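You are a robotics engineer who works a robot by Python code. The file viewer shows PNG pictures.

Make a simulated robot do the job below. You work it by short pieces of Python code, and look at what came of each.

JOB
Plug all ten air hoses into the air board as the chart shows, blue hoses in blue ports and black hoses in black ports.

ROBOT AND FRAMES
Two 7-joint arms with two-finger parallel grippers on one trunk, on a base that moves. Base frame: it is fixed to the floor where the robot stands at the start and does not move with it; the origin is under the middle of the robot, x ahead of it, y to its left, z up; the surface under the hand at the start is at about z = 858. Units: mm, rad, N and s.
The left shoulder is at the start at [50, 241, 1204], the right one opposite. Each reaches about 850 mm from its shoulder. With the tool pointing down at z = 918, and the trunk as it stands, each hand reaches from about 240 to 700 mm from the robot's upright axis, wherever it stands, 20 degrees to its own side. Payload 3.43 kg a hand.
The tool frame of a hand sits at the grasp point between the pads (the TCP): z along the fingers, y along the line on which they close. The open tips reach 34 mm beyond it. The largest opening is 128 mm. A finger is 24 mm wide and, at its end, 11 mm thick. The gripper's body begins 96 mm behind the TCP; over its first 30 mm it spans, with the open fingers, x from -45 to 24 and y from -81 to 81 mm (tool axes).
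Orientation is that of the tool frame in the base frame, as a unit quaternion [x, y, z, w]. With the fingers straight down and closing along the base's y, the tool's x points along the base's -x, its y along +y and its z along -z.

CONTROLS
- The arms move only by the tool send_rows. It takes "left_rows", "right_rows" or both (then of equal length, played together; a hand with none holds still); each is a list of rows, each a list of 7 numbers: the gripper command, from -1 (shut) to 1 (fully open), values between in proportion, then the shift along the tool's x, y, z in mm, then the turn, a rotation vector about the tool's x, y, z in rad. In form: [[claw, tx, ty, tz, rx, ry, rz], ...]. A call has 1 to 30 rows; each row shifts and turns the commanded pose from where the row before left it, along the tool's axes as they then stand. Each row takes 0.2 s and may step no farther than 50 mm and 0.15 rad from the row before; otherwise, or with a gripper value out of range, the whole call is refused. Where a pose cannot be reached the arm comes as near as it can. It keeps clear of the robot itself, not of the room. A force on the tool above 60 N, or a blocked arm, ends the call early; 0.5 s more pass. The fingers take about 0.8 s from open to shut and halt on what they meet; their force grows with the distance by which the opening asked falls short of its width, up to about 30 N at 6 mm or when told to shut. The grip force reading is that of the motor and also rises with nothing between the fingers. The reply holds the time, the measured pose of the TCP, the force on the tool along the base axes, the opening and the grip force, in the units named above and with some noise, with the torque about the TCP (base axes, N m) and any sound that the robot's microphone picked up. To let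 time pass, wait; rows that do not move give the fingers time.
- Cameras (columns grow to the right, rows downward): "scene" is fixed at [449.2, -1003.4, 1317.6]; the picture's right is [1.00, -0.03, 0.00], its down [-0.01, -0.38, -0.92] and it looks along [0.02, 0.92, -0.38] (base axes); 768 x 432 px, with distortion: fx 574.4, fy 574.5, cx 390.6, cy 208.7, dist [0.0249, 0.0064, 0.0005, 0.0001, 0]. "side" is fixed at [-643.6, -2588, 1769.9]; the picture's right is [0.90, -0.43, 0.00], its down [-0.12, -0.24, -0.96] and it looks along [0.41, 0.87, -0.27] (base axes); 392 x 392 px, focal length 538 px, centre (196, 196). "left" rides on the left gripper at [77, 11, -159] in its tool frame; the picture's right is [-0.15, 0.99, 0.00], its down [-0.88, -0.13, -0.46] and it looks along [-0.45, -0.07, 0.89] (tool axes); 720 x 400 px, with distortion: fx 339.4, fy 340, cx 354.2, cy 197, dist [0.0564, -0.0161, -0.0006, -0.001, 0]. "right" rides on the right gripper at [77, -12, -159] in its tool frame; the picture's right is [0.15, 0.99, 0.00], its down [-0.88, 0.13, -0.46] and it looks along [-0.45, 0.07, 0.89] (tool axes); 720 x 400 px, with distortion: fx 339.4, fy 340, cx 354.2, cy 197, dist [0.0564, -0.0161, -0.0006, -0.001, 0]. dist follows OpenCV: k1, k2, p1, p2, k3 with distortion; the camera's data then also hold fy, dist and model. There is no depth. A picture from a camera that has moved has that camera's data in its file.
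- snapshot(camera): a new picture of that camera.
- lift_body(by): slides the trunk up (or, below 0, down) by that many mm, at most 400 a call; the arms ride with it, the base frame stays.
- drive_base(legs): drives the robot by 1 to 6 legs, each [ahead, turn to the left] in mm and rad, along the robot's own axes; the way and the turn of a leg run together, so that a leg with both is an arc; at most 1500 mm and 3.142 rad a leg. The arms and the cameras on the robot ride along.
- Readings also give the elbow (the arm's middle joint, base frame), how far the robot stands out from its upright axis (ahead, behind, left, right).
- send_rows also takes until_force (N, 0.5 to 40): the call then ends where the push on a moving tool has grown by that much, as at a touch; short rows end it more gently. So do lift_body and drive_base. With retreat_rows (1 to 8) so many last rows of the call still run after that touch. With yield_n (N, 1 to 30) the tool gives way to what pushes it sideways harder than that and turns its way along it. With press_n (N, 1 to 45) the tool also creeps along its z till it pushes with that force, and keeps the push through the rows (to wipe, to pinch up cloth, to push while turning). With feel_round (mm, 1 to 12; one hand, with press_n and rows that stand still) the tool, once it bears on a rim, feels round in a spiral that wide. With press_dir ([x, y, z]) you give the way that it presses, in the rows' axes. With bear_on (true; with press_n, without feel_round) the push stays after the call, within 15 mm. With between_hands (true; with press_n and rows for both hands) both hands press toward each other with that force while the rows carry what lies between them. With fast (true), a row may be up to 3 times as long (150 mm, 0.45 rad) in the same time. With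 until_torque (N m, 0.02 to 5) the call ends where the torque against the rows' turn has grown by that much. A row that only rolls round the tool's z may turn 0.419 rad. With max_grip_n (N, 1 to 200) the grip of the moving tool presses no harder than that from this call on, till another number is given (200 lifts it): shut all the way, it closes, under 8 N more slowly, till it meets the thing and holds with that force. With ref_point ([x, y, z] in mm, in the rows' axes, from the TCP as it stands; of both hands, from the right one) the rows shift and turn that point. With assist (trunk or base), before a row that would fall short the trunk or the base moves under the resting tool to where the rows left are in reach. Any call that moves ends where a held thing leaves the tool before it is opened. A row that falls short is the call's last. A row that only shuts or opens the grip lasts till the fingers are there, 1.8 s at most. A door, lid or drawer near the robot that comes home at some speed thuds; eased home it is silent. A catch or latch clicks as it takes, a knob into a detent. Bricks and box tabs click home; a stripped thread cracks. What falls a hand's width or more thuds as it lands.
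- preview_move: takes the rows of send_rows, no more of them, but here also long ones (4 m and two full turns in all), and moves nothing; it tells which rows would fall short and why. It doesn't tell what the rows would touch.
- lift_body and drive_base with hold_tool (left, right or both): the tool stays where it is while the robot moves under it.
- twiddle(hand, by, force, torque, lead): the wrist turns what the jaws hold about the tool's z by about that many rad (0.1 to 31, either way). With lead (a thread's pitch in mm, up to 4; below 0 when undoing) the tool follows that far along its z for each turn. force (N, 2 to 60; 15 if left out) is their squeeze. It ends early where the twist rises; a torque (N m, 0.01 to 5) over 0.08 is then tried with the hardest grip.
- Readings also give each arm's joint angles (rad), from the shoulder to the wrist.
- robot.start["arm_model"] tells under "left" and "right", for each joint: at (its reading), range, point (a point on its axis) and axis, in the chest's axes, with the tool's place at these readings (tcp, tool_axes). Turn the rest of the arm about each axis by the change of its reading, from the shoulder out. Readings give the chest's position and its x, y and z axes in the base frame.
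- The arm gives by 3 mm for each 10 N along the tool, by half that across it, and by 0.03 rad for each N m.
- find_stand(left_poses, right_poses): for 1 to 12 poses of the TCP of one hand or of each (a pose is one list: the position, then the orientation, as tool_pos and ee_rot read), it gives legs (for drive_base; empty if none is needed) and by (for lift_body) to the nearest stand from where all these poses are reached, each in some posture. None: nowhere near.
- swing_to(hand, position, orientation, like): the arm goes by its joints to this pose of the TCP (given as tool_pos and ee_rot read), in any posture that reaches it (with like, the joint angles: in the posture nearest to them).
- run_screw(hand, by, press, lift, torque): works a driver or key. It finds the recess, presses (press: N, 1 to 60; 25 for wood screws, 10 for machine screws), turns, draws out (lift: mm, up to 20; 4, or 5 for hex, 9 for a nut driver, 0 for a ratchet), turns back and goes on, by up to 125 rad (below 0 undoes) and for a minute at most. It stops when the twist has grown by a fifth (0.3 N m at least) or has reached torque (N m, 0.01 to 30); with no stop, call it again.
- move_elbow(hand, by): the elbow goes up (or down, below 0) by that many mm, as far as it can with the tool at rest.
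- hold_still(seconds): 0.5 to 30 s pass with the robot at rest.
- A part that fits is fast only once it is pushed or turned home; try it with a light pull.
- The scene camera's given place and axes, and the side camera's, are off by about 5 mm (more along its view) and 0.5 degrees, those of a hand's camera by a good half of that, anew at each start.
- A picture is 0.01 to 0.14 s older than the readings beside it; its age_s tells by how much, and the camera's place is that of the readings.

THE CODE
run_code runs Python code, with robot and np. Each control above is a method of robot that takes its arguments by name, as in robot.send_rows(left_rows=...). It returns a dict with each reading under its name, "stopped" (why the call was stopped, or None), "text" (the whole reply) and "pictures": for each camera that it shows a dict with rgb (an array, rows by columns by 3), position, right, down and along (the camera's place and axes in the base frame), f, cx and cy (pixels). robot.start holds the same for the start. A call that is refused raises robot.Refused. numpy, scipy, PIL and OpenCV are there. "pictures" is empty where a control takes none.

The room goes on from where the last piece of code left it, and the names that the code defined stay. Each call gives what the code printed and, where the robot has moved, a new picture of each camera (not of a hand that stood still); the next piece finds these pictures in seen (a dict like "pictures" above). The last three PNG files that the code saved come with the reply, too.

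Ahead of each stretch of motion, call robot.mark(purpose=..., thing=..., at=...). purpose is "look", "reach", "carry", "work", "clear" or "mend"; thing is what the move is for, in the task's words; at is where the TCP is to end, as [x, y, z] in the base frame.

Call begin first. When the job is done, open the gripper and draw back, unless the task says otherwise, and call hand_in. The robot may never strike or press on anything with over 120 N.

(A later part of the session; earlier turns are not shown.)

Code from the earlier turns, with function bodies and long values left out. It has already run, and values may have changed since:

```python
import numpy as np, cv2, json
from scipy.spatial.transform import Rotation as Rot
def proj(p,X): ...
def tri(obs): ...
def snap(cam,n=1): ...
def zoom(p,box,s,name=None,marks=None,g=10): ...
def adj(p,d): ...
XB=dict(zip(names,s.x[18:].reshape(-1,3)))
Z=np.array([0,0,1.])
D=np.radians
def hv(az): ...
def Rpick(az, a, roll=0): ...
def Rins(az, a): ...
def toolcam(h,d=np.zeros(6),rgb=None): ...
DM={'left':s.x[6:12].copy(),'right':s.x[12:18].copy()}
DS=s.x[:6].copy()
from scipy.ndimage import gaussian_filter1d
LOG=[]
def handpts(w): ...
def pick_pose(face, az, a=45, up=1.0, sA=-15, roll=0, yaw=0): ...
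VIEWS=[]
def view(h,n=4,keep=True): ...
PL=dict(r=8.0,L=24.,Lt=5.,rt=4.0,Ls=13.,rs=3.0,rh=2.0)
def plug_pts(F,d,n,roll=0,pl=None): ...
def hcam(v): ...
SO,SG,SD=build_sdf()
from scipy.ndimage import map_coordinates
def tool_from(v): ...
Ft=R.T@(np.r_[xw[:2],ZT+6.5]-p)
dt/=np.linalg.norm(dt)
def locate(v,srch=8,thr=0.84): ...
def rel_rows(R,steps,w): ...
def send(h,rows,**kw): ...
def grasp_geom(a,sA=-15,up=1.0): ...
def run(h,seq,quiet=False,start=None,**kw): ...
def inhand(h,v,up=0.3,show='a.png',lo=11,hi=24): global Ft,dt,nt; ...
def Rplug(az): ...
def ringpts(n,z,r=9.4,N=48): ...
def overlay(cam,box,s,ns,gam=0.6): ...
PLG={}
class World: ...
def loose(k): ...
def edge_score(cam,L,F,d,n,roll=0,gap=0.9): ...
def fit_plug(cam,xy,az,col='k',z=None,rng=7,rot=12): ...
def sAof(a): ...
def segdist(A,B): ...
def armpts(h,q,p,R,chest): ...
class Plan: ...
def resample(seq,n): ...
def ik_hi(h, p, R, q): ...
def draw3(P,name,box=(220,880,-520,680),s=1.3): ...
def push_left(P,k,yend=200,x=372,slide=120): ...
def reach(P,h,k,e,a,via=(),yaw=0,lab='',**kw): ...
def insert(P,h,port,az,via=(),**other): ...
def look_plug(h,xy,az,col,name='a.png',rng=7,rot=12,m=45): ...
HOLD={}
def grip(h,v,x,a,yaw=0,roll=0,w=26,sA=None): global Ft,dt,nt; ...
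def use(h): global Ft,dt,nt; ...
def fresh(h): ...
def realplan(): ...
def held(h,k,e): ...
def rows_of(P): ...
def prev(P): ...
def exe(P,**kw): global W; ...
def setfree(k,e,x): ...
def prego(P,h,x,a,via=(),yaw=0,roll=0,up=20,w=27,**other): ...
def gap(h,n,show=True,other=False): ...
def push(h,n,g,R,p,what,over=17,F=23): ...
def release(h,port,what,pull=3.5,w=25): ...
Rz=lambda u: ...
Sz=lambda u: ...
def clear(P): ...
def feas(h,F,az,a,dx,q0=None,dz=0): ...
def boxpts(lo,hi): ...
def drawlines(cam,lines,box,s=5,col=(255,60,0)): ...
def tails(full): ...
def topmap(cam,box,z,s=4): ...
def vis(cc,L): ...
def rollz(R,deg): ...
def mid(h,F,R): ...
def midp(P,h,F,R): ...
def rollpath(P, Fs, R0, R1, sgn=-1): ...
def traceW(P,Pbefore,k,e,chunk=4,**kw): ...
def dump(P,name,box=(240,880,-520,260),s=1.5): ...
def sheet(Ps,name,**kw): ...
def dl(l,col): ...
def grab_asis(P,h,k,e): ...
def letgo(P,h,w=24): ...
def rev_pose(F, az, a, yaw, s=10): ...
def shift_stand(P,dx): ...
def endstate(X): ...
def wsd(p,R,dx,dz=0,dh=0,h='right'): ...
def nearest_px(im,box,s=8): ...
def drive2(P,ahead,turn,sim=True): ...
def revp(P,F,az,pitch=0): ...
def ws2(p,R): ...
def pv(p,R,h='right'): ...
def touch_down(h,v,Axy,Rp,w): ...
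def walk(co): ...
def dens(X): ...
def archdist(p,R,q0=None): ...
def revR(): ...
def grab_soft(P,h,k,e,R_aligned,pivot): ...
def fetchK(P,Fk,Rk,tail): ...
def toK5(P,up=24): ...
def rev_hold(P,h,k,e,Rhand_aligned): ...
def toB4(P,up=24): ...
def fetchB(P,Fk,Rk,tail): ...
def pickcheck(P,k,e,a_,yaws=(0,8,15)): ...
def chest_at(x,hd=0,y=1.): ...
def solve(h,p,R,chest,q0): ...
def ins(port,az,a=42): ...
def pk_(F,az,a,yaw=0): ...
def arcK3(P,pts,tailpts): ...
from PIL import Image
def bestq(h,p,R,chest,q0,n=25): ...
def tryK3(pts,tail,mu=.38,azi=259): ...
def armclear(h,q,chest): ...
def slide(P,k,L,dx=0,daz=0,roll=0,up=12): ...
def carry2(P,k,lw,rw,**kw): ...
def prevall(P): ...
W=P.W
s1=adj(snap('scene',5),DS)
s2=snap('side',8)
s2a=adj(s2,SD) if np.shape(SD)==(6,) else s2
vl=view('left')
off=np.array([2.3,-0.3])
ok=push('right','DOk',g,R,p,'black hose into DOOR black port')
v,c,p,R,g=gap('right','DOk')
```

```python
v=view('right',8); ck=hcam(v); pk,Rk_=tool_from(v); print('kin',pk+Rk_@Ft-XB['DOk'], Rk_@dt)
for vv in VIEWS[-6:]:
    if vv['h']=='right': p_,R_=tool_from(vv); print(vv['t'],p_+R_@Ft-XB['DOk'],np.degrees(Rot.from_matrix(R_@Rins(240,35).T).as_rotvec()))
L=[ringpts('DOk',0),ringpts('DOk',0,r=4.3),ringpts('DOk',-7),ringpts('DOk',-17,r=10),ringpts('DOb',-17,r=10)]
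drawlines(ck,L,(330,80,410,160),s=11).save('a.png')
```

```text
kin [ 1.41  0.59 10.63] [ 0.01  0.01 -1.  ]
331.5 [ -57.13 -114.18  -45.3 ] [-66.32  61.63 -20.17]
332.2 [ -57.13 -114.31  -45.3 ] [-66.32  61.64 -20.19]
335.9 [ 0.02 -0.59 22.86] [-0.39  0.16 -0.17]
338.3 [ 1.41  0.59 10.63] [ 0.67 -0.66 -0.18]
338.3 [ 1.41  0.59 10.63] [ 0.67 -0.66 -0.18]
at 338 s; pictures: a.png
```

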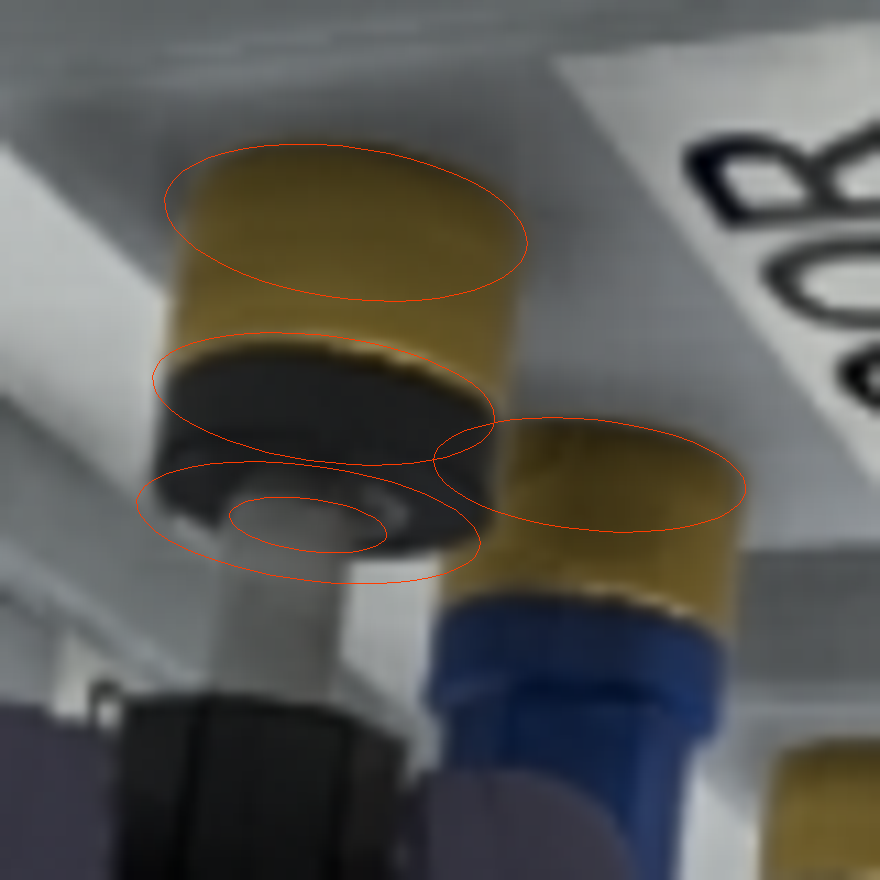

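```python
p,R=fresh('right')
robot.mark(purpose='mend',thing='black hose: centre its plug over DOOR black port',at=(p+[-2.5,-.3,4]).tolist())
r=send('right',rel_rows(R,[[-0.8,-0.1,3.5],[-1.7,-0.2,1.5]],0))
v=view('right',8); ck=hcam(v); pk,Rk_=tool_from(v); print('kin',pk+Rk_@Ft-XB['DOk'], Rk_@dt)
c,o,de=locate(v,thr=0.7); print(list(o),de)
L=[ringpts('DOk',0),ringpts('DOk',0,r=4.3),ringpts('DOk',-7),np.array([pk+Rk_@Ft+Rk_@dt*s_ for s_ in (-20,0,12,17)])]
drawlines(ck,L,(330,80,410,160),s=11).save('a.png')
```

```text
>> ['stops so far: 1']
right t 339.2 pos [ 537.5 -337.4  950. ] F [-0.6, 0.0, -1.6] T [-0.04, 0.01, 0.04] open 14.5 grip 29.8 q [1.049, 1.356, -1.335, 1.562, 2.438, -0.819, -1.36] stopped None
kin [-2.09  0.1  14.43] [-0.01 -0.01 -1.  ]
['SWb', 'V3b'] (array([-0.37,  0.02,  1.31, -0.  , -0.  , -0.  ]), {'SWb': np.float64(0.14), 'V3b': np.float64(0.13)})
at 339 s; pictures: scene, right, side, a.png
```

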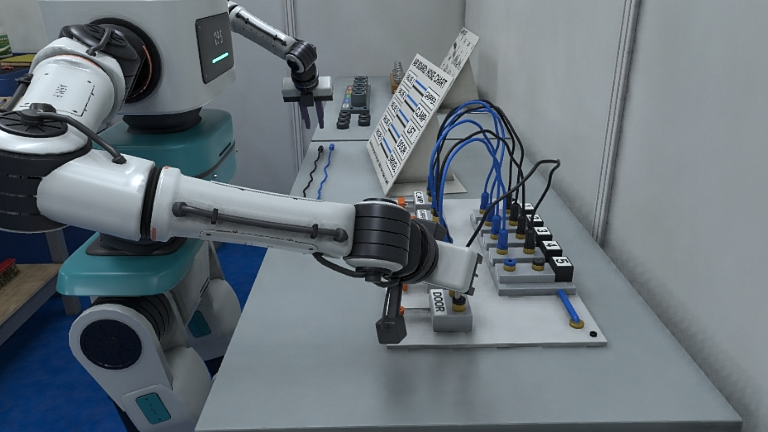

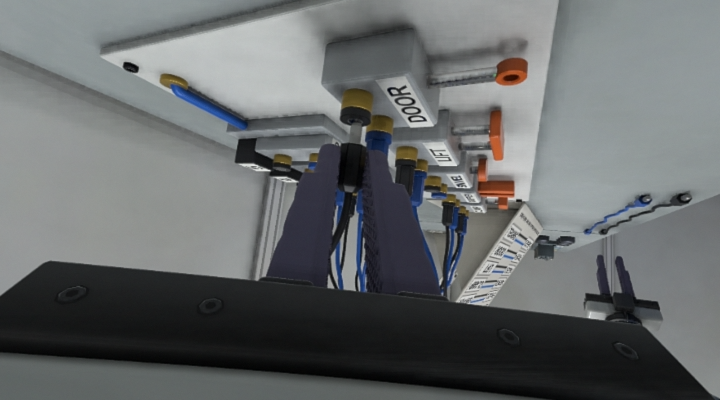

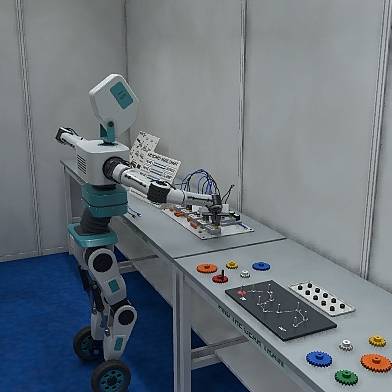

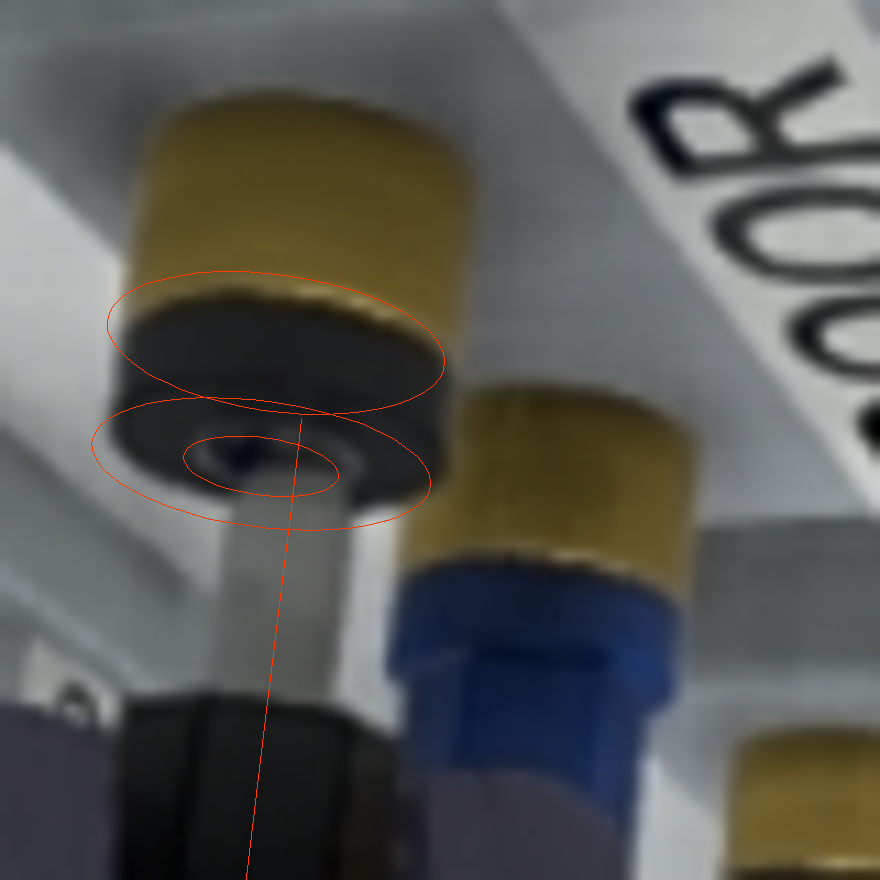

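```python
p,R=fresh('right'); g=np.array([0,0.3,15.0])
ok=push('right','DOk',g,R,p,'black hose into DOOR black port')
print(ok)
v,c,p,R,g=gap('right','DOk')
if ok: release('right','DOk','black hose in DOOR black port',pull=4,w=23)
```

```text
>> ['stops so far: 1', "stopped in row 9 (right hand): the force on the tool changed by as much as was asked; the commanded pose now lies on the row's line, as far along as the tool got"]
right t 341.4 pos [ 539.7 -337.8  945.2] F [-0.8, 1.6, 3.6] T [0.13, 0.0, -0.01] open 14.5 grip 29.5 q [1.011, 1.346, -1.311, 1.538, 2.478, -0.824, -1.421] stopped stopped in row 9 (right hand): the force on the tool changed by as much as was asked; the commanded pose now lies on the row's line, as far along as the tool got
False
face-port [ 0.23  1.63 10.51] axis [ 0.01  0.01 -1.  ] ports [] None
at 341 s; pictures: scene, right, side, a.png
```

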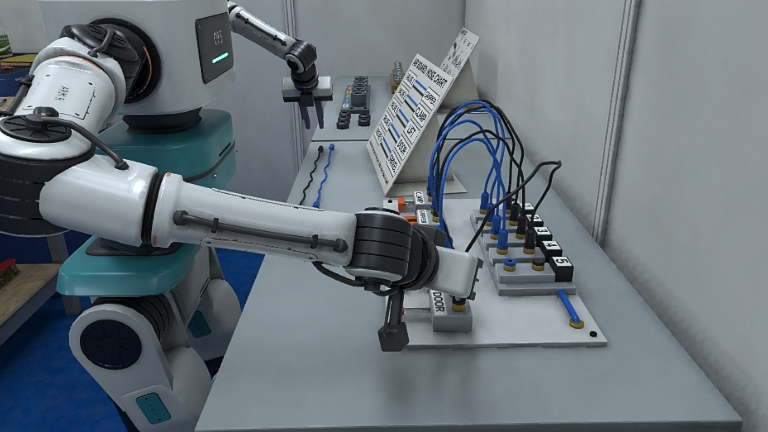

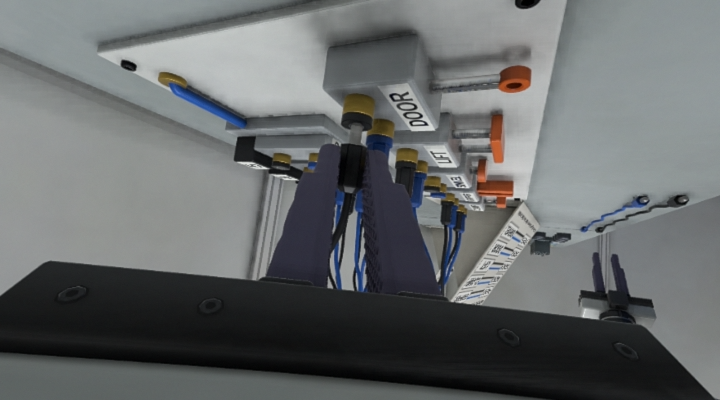

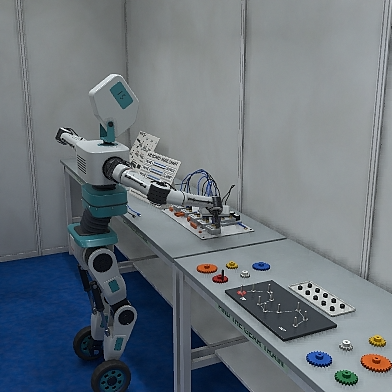

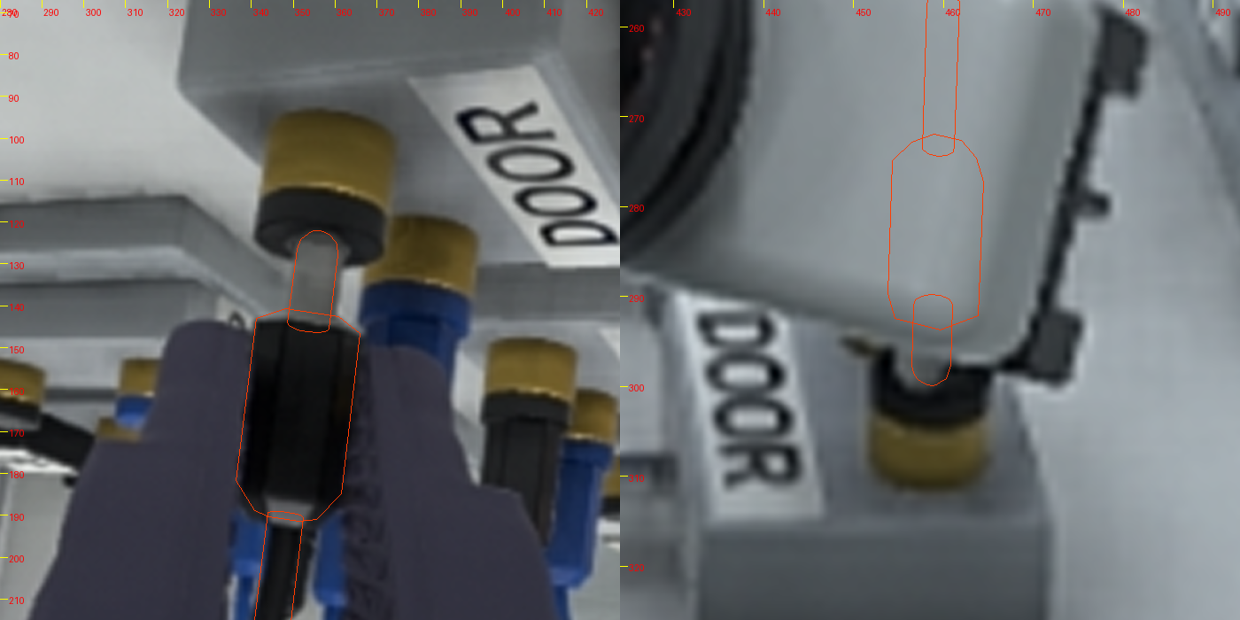

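```python
s1=adj(snap('scene',16),DS); v=view('right',10); ck=hcam(v); pk,Rk_=tool_from(v); print('kin',pk+Rk_@Ft-XB['DOk'], Rk_@dt)
def gam(c,g_=0.6): q=dict(c); q['rgb']=(255*(np.asarray(c['rgb'],float)/255.)**g_).astype(np.uint8); return q
im=zoom(gam(s1),(446,288,472,314),32); im.save('a.png')
zoom(gam(ck),(335,105,380,150),19).save('b.png')
print(proj(s1,XB['DOk']),proj(ck,XB['DOk']), [ (l['time'],l['right_force']) for l in LOG[-4:]])
print(LOG[-1]['text'][-600:])
```

```text
kin [ 0.23  1.63 10.51] [ 0.01  0.01 -1.  ]
[[458.57 298.06]] [[355.04 126.95]] [(335.9, [0.5, -1.2, -0.1]), (338.3, [-0.2, 1.7, 3.5]), (339.2, [-0.6, 0.0, -1.6]), (341.4, [-0.8, 1.6, 3.6])]
ght_joint angles: [1.011, 1.346, -1.311, 1.538, 2.478, -0.824, -1.421]
right_elbow: [155.1, -540.9, 1165.4]
right joints allow a turn about the tool's z of: [4.538, -1.571]
trunk travel left (down, up): [-380.0, 21.0]
robot x, y, heading: [30.2, -1.5, -0.001]
stands out: [543.0, 280.0, 624.0, 593.0]
chest position: [27.7, -4.0, 1208.3]
chest axes: [[1.0, 0.0002, 0.0003], [-0.0002, 1.0, -0.0004], [-0.0003, 0.0004, 1.0]]
stops so far: 1
stopped in row 9 (right hand): the force on the tool changed by as much as was asked; the commanded pose now lies on the row's line, as far along as the tool got
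at 341 s; pictures: a.png, b.png
```

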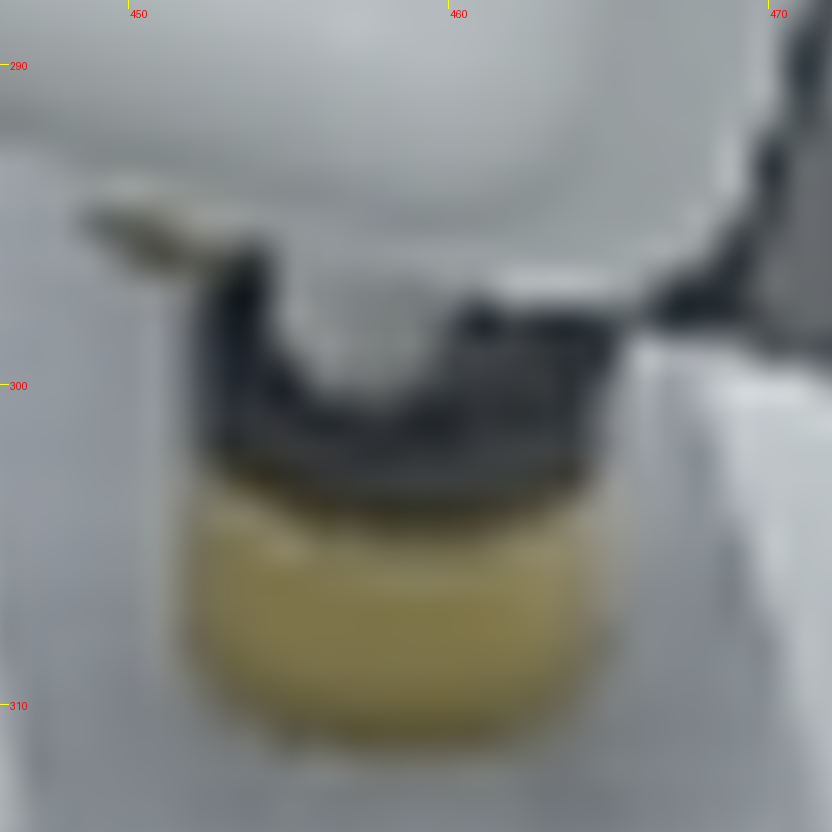

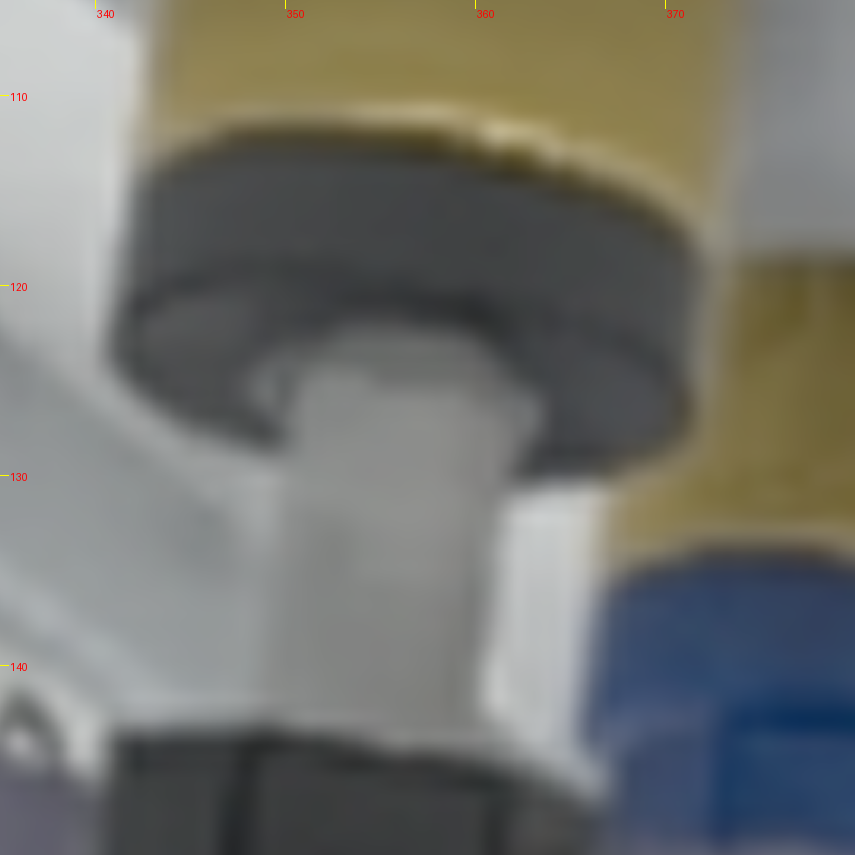

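```python
vs={}
for vv in VIEWS:
    if vv['h']=='right' and vv['t']>300: vs[vv['t']]=vv
print(list(vs))
ims=[]
for t_ in [t for t in vs if t in (311.4,320.0,332.2,335.9,338.3,339.2,341.4)]:
    im=zoom(gam(vs[t_],.5),(332,115,372,205),9); ims.append(np.array(im))
Image.fromarray(np.hstack(ims[2:])).resize((1620,729)).save('a.png')
Image.fromarray(np.hstack(ims[:2])).save('b.png')
```

```text
[307.1, 308.8, 310.9, 311.4, 320.0, 323.2, 325.4, 329.2, 331.5, 332.2, 335.9, 338.3, 339.2, 341.4]
at 341 s; pictures: a.png, b.png
```

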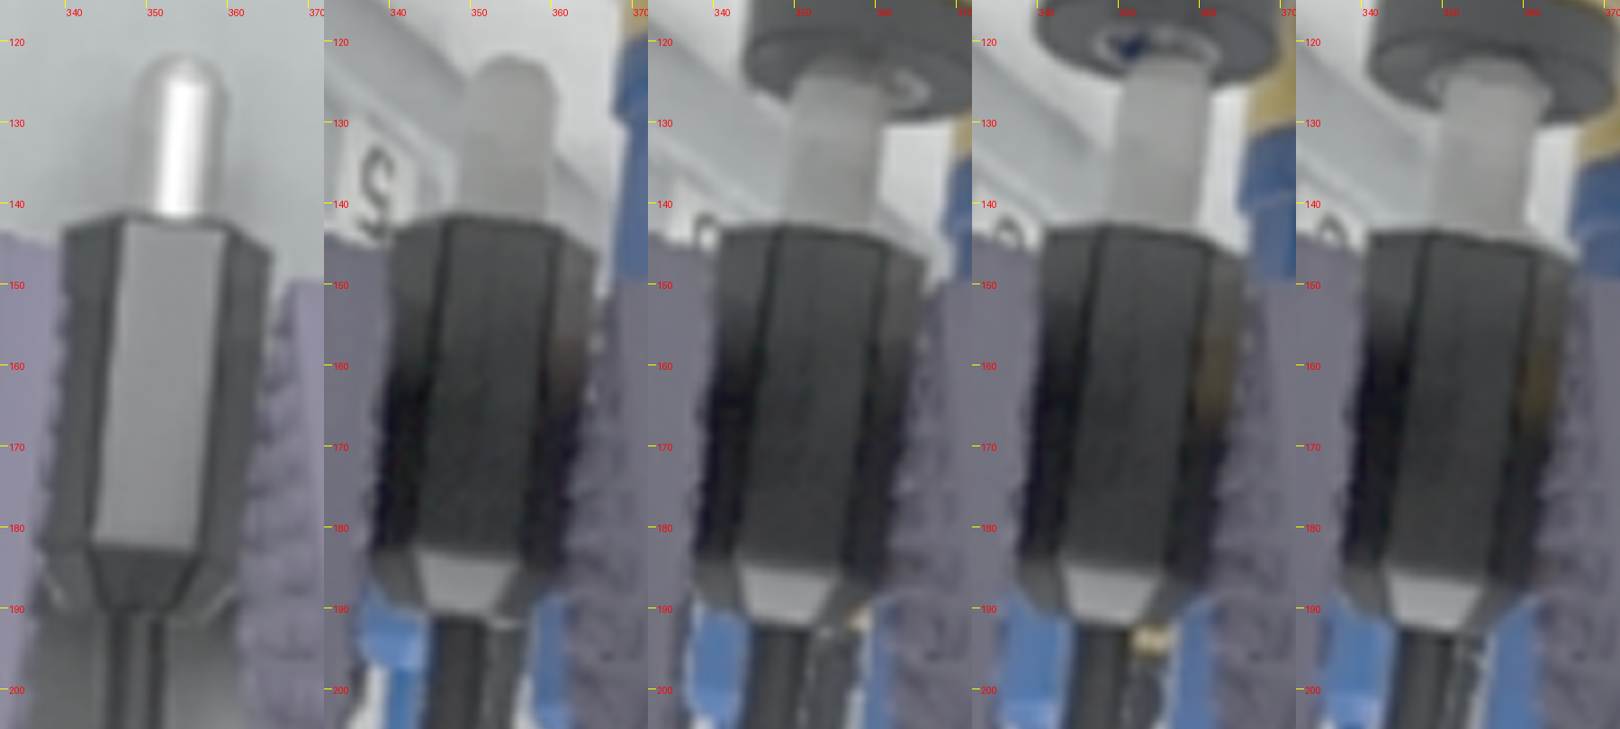

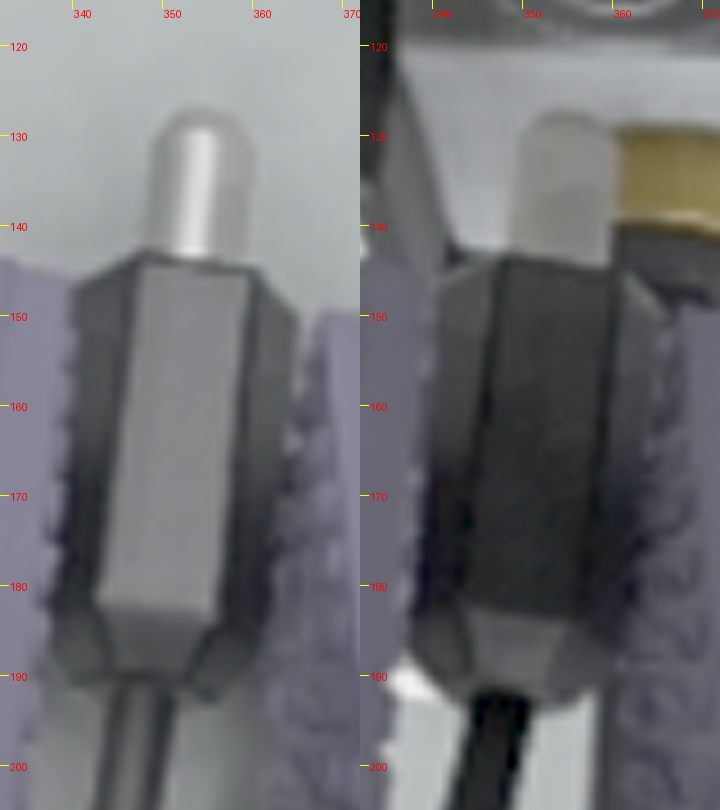

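```python
print(PL); ct=toolcam('right',DM['right'],v['rgb'])
def feats(th,ds,dn,F0=HOLD['right'][0],d0=HOLD['right'][1],n0=HOLD['right'][2]):
    d=d0*np.cos(D(th))+n0*np.sin(D(th)); n=n0*np.cos(D(th))-d0*np.sin(D(th)); F=F0+d0*ds+n0*dn
    b,s_,t_=plug_pts(F,d,n); h=PL['r']*.866
    tip=proj(ct,s_)[:,1].min(); f=proj(ct,np.array([F+n*h,F+n*h-d*PL['L'],F+n*PL['rt']*.866-d*(PL['L']+PL['Lt'])]))[:,1]
    return np.r_[tip,f],F,d,n
def edges(vv):
    lum=np.asarray(vv['rgb'],float)@[.3,.59,.11]; ys=np.arange(115,200,.05); out=[]
    pr=sum(map_coordinates(lum,[ys,353.5-(ys-143)*.115+dx],order=3) for dx in (-2,-1,0,1,2))/5
    g_=np.abs(gaussian_filter1d(np.sqrt(pr.clip(1)),10,order=1))
    for lo,hi in ((119,125),(139,146),(180,187.5),(188.5,195)):
        m=(ys>lo)&(ys<hi); out.append(ys[m][g_[m].argmax()])
    return np.array(out)
print('model',feats(0,0,0)[0])
for t_ in (332.2,335.9,338.3,339.2,341.4): print(t_,edges(vs[t_]))
J=np.array([(feats(*e_)[0]-feats(0,0,0)[0]) for e_ in np.eye(3)]).T; print(J)
```

```text
{'r': 7.5, 'L': 23.5, 'Lt': 4, 'rt': 4.4, 'Ls': 14.0, 'rs': 3.0, 'rh': 2.5}
model [122.11 141.65 181.34 188.95]
332.2 [125.   141.65 182.4  190.7 ]
335.9 [122.05 141.75 183.7  190.75]
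338.3 [124.6  143.1  185.4  191.85]
339.2 [122.15 143.1  185.4  191.8 ]
341.4 [122.2  143.95 186.35 192.55]
[[-0.1  -1.6  -0.59]
 [ 0.19 -1.66 -0.51]
 [ 0.32 -1.71 -0.31]
 [ 0.23 -1.7  -0.27]]
at 341 s; pictures: none, as the robot has not moved
```

```python
p,R=fresh('right'); F0,d0,n0=HOLD['right']; th=6.5
_,F1,d1,n1=feats(th,-1.3,3.3,F0,d0,n0)
tip_t=F1+d1*14; print('tip-port (kin)',p+R@tip_t-XB['DOk'])
HOLD['right']=(F1,d1,n1); use('right'); W.end['K3'][1]=('right',F1,d1)
dw=R@d1; ax=np.cross(dw,-Z); Rn=Rot.from_rotvec(ax/np.linalg.norm(ax)*np.arcsin(np.linalg.norm(ax))).as_matrix()@R
nh=hv(240); tip0=p+R@tip_t; tip1=tip0-nh*4.2+Z*5
seq=[(tip0+Z*4-nh*.5-R@tip_t,R,0),((tip0+tip1)/2+Z*3-(Rot.from_rotvec(Rot.from_matrix(Rn@R.T).as_rotvec()/2).as_matrix()@R)@tip_t,Rot.from_rotvec(Rot.from_matrix(Rn@R.T).as_rotvec()/2).as_matrix()@R,0),(tip1-Rn@tip_t,Rn,0)]
print([s_[0] for s_ in seq],np.degrees(Rot.from_matrix(Rn@R.T).as_rotvec()),{k:round(v_.min()) for k,v_ in clear(handpts(15)@Rn.T+seq[-1][0]-Z*20).items()})
robot.mark(purpose='mend',thing='black hose: set its plug upright over DOOR black port',at=seq[-1][0].tolist())
r=run('right',seq,start=(p,R))
v=view('right',10); ck=hcam(v); pk,Rk_=tool_from(v); print('tip-port kin',pk+Rk_@tip_t-XB['DOk'], Rk_@dt)
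L=[ringpts('DOk',0),ringpts('DOk',0,r=4.3),ringpts('DOk',-7),np.array([pk+Rk_@Ft+Rk_@dt*s_ for s_ in (-20,0,12,17)])]
drawlines(gam(ck),L,(330,80,410,160),s=11).save('a.png')
s1=adj(snap('scene',12),DS); zoom(gam(s1),(440,275,480,315),20).save('b.png')
```

```text
tip-port (kin) [-2.04 -2.53 -2.16]
[array([ 539.2 , -337.39,  948.66]), array([ 539.01, -338.  ,  948.92]), array([ 539.1 , -338.12,  947.07])] [ 5.22 -2.58  0.  ] {'table': 49, 'board': 42, 'act': -3, 'valves': 105, 'chart': 518, 'wall': 303}
  >> ['stops so far: 1']
right t 342.3 pos [ 537.1 -338.9  946.1] F [0.0, -0.1, 0.0] T [0.0, 0.03, 0.01] open 14.5 grip 30.0 q [0.939, 1.347, -1.279, 1.51, 2.625, -0.824, -1.552] stopped None
   off target [-2.   -0.78 -0.97] [-0.68  0.85 -0.65]
tip-port kin [-1.51 -0.81 -0.51] [-0.01 -0.01 -1.  ]
at 342 s; pictures: scene, right, side, a.png, b.png
```

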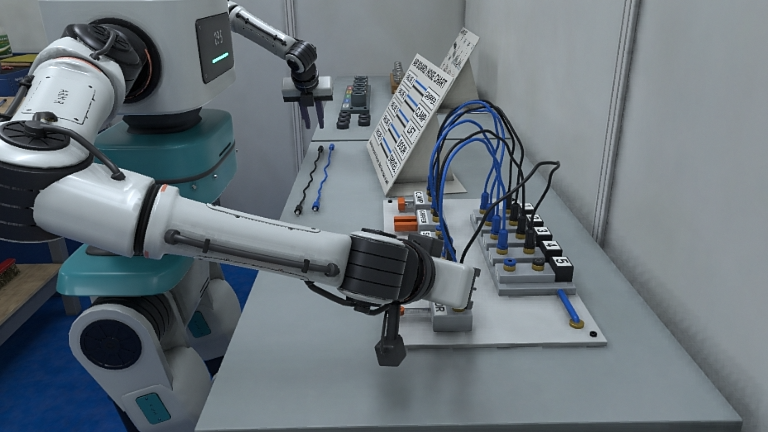

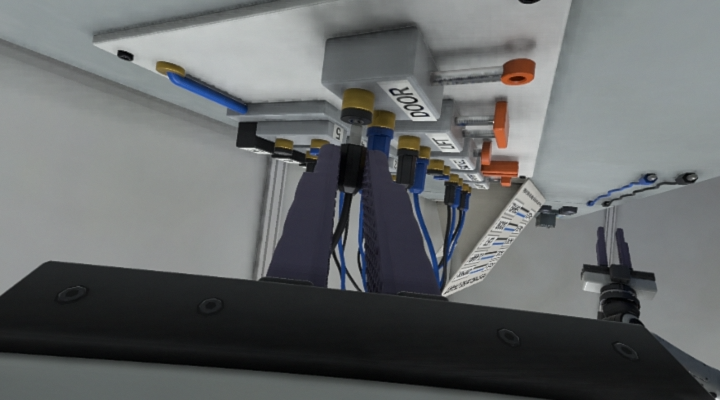

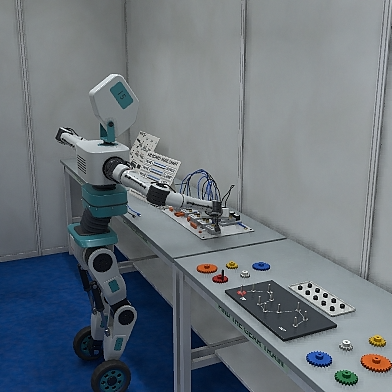

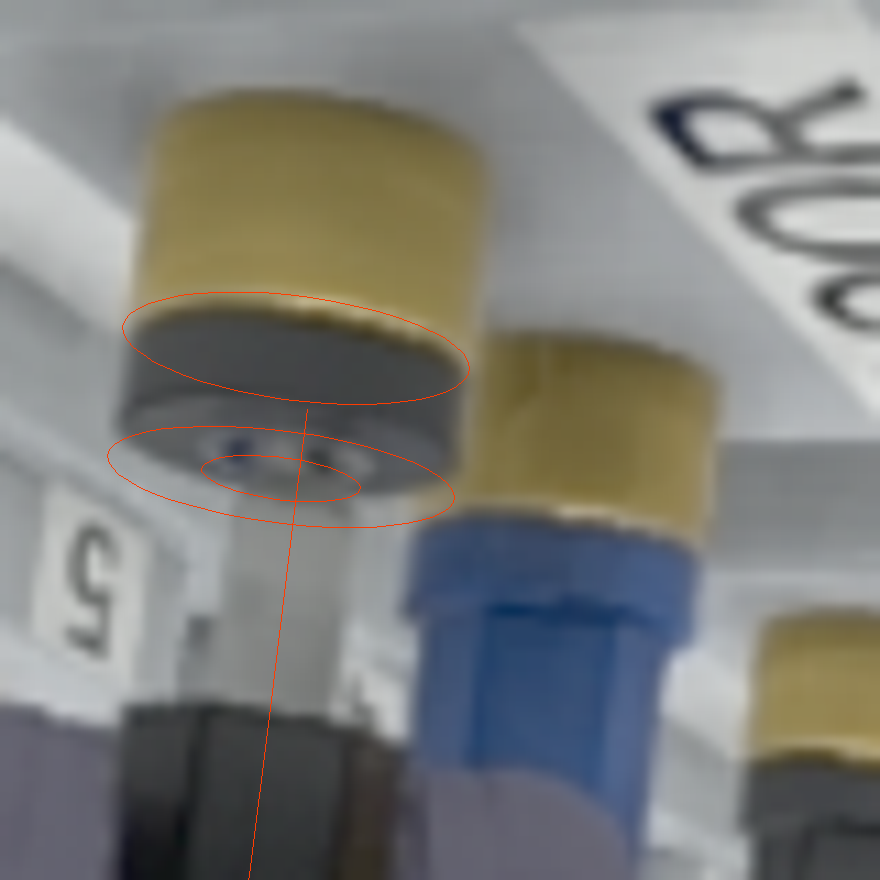

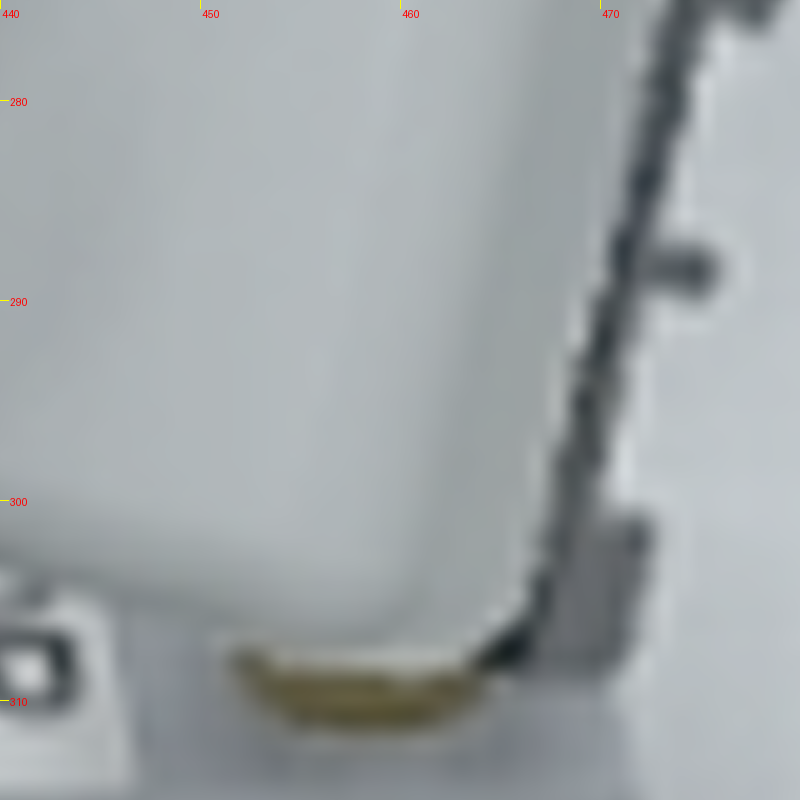

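```python
p,R=fresh('right')
robot.mark(purpose='work',thing='black hose into DOOR black port',at=(p+[1.9,1.8,-15]).tolist())
r=send('right',rel_rows(R,[[1.9,1.8,0.3],[0,0,-1.5],[0,0,-2],[0,0,-2],[0,0,-2]],0),until_force=6)
v=view('right',10); ck=hcam(v); pk,Rk_=tool_from(v); print('tip-port kin',pk+Rk_@tip_t-XB['DOk'], Rk_@dt)
zoom(gam(ck),(330,90,400,200),8).save('a.png')
```

```text
>> ['stops so far: 1']
right t 343.6 pos [ 539.8 -336.8  939.9] F [-0.6, -1.5, 0.9] T [-0.04, 0.0, -0.03] open 14.5 grip 30.2 q [0.932, 1.335, -1.278, 1.501, 2.623, -0.815, -1.557] stopped None
tip-port kin [ 0.49  2.26 -4.14] [-0.01 -0.01 -1.  ]
at 344 s; pictures: scene, right, side, a.png
```

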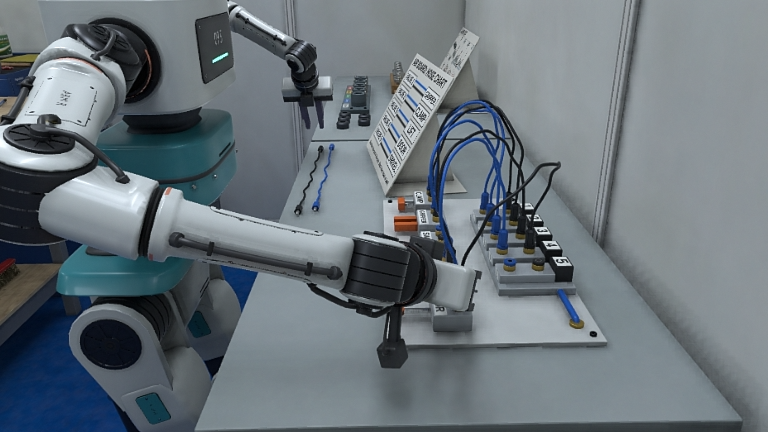

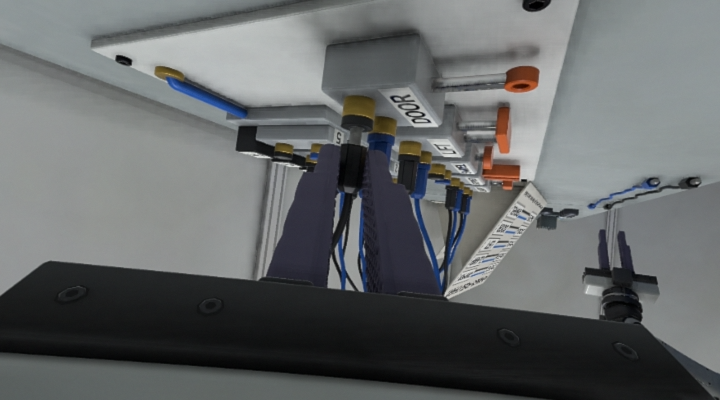

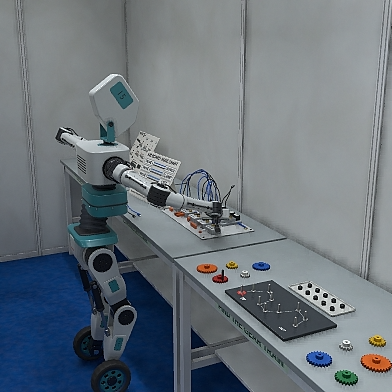

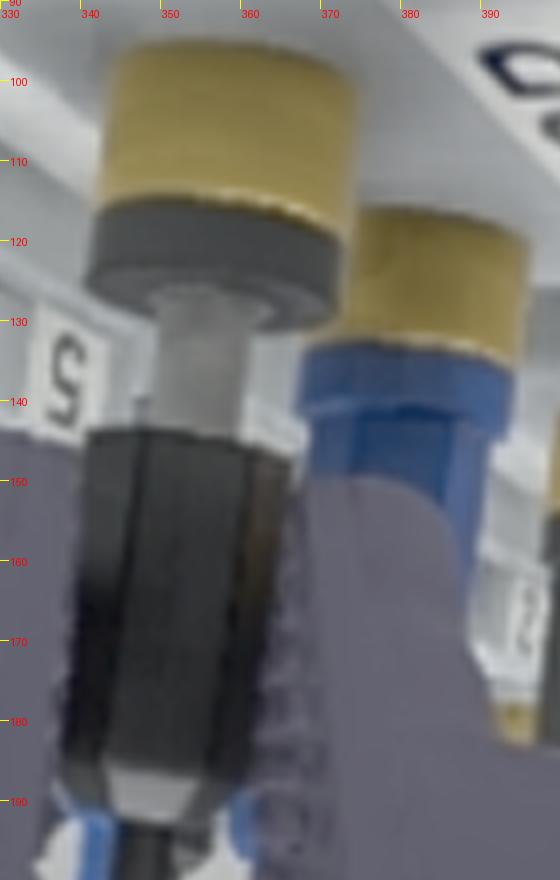

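```python
p,R=fresh('right'); lean=hv(240)
r=send('right',rel_rows(R,[-Z*3.4+lean*(0.6 if i==0 else 0.3) for i in range(9)],0),until_force=22)
ok='snap' in r['text']; print(ok)
v,c,p,R,g=gap('right','DOk')
if ok: release('right','DOk','black hose in DOOR black port',pull=4,w=23)
```

```text
>> ['heard: snap', 'stops so far: 1', "stopped in row 9 (right hand): the force on the tool changed by as much as was asked; the commanded pose now lies on the row's line, as far along as the tool got"]
right t 345.9 pos [ 538.2 -338.2  930. ] F [-4.1, -1.1, 3.3] T [0.18, 0.05, 0.08] open 14.5 grip 30.2 q [0.86, 1.312, -1.241, 1.454, 2.698, -0.834, -1.662] stopped stopped in row 9 (right hand): the force on the tool changed by as much as was asked; the commanded pose now lies on the row's line, as far along as the tool got
True
face-port [ 0.35  0.56 -0.47] axis [ 0.01  0.02 -1.  ] ports [] None
  >> ['stops so far: 1']
right t 346.3 pos [ 538.5 -337.8  930.5] F [-1.9, 1.2, -8.2] T [-0.13, 0.12, 0.04] open 14.5 grip 30.1 q [0.871, 1.318, -1.244, 1.468, 2.674, -0.829, -1.632] stopped None
   pull -8.2 rose 0.3
  >> ['stops so far: 1']
right t 347.9 pos [ 539.  -337.3  930.5] F [0.1, -0.4, 0.1] T [-0.02, -0.01, 0.02] open 22.3 grip 0.0 q [0.871, 1.316, -1.243, 1.463, 2.672, -0.831, -1.63] stopped None
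at 348 s; pictures: scene, right, side, a.png
```

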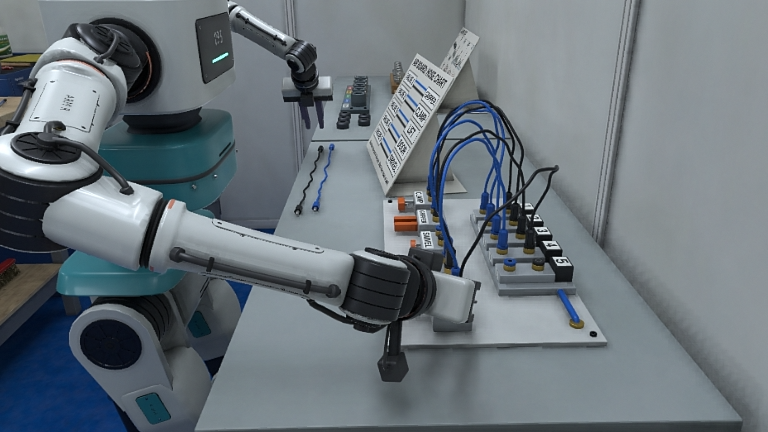

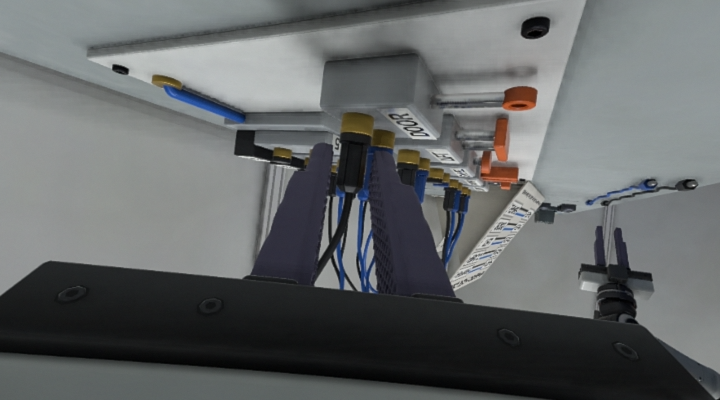

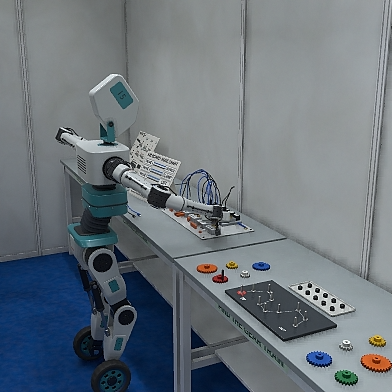

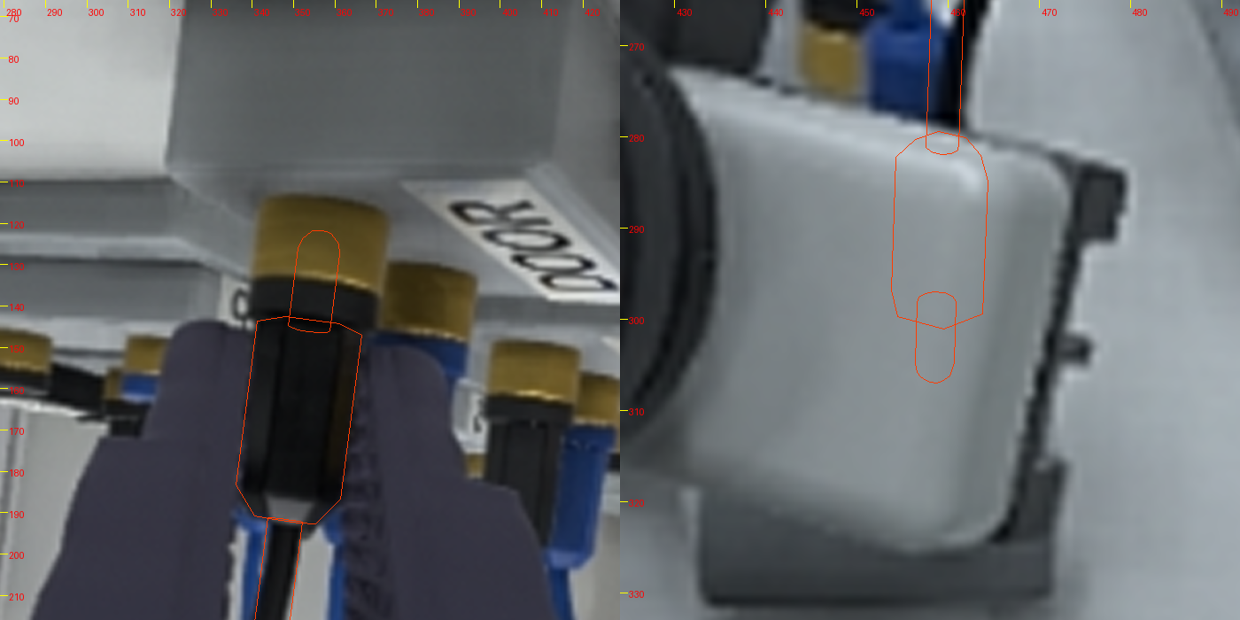

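```python
v,xl=look_plug('left',PLG['B3+'][:2],PLG['B3+'][2],'b')
s1=adj(snap('scene',6),DS); xm,e=fit_plug(s1,PLG['B3-'][:2],PLG['B3-'][2],'b'); print(xm,e)
setfree('B3',0,xl)
al=42
Q1=realplan(); Q1.kw=dict(mu=.38)
pl,Rl=pick_pose(xl[:2],xl[2],al,up=0,sA=sAof(al))
Q1.go('to B3',left=[(pl+Z*24,Rl,27)],right=[Q1.back('right',55,22),(np.array([430,-320,1000.]),Rpick(258,0),27),(np.array([335,-170,950.]),Rpick(270,36),27)])
prev(Q1)
reach(Q1,'left','B3',0,al)
def slide2(P,k,L,dx=0,daz=-2,roll=14,pitch=30,up=30,w=None):
    F0,az=P.plug_of(k,0); a_=P.hold['left'][2]
    wp=[midp(P,'left',F0+Z*8-hv(az)*12,Rpick(az,a_))]
    for u in (.45,1): wp.append(midp(P,'left',F0+Z*(8+(up-8)*u)-hv(az)*L*u+[dx*u,0,0],Rot.from_rotvec(hv(az)*D(roll*min(1,u*1.7))).as_matrix()@Rpick(az+daz,a_-pitch*u)))
    P.go('slide',left=wp); return P
QQ=[]
for kw in (dict(pitch=0,up=12,roll=8),dict(pitch=20,up=22,roll=10),dict(pitch=35,up=32,roll=10),dict(pitch=35,up=32,roll=0,daz=0),dict(pitch=35,up=32,roll=10,daz=3)):
    print(kw); QQ.append(slide2(Q1.copy(),'B3',285,**kw))
ims=[np.array(dump(P,None,box=(220,480,-420,680),s=0.9)) for P in QQ]
Image.fromarray(np.vstack(ims)).save('b.png')
```

```text
plug [303.82 626.43  98.04] score 0.43
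[304.69 135.12 -90.57] 0.7653695718709682
[to B3] 18 rows left: err 0.000 marg 0.20 q [ 1.5   1.64 -1.95  2.07  0.77 -1.64 -0.85] right: err 0.000 marg 0.22 q [ 1.77  0.24 -1.99  2.09  1.7  -1.77  0.22] arms 276 {}
   K3: moved 24 hand 0 tens 0 twist -91
preview: every row is in reach
[reach B3+] 4 rows left: err 0.000 marg 0.37 q [ 1.43  1.67 -1.99  2.1   0.65 -1.52 -0.89] arms 276 {}
   
{'pitch': 0, 'up': 12, 'roll': 8}
[slide] 10 rows left: err 0.000 marg 0.05 q [ 1.58  0.69 -2.14  2.26  1.34 -1.87 -0.03] arms 106 {}
   B3: moved 285 hand 0 tens 0 free- (array([ 307., -143.,  858.]), -87, 2)
{'pitch': 20, 'up': 22, 'roll': 10}
[slide] 10 rows left: err 0.000 marg 0.18 q [ 1.59  1.09 -1.91  2.33  1.38 -1.75 -0.38] arms 173 {}
   B3: moved 286 hand 0 tens 0 free- (array([ 301., -138.,  858.]), -91, 2)
{'pitch': 35, 'up': 32, 'roll': 10}
[slide] 10 rows left: err 0.000 marg 0.21 q [ 1.72  1.33 -1.93  2.3   1.53 -1.59 -0.65] arms 244 {}
   B3: moved 287 hand 0 tens 0 free- (array([ 294., -125.,  858.]), -95, 2)
{'pitch': 35, 'up': 32, 'roll': 0, 'daz': 0}
[slide] 10 rows left: err 0.000 marg 0.05 q [ 1.47  1.47 -1.67  2.47  1.35 -1.56 -0.56] arms 245 {}
   B3: moved 287 hand 0 tens 0 free- (array([ 300., -127.,  858.]), -92, 2)
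{'pitch': 35, 'up': 32, 'roll': 10, 'daz': 3}
[slide] 10 rows left: err 0.000 marg 0.22 q [ 1.72  1.33 -1.93  2.29  1.54 -1.59 -0.57] arms 244 {}
   B3: moved 287 hand 0 tens 0 free- (array([ 278., -119.,  858.]), -106, 2)
at 348 s; pictures: scene, side, a.png, b.png
```

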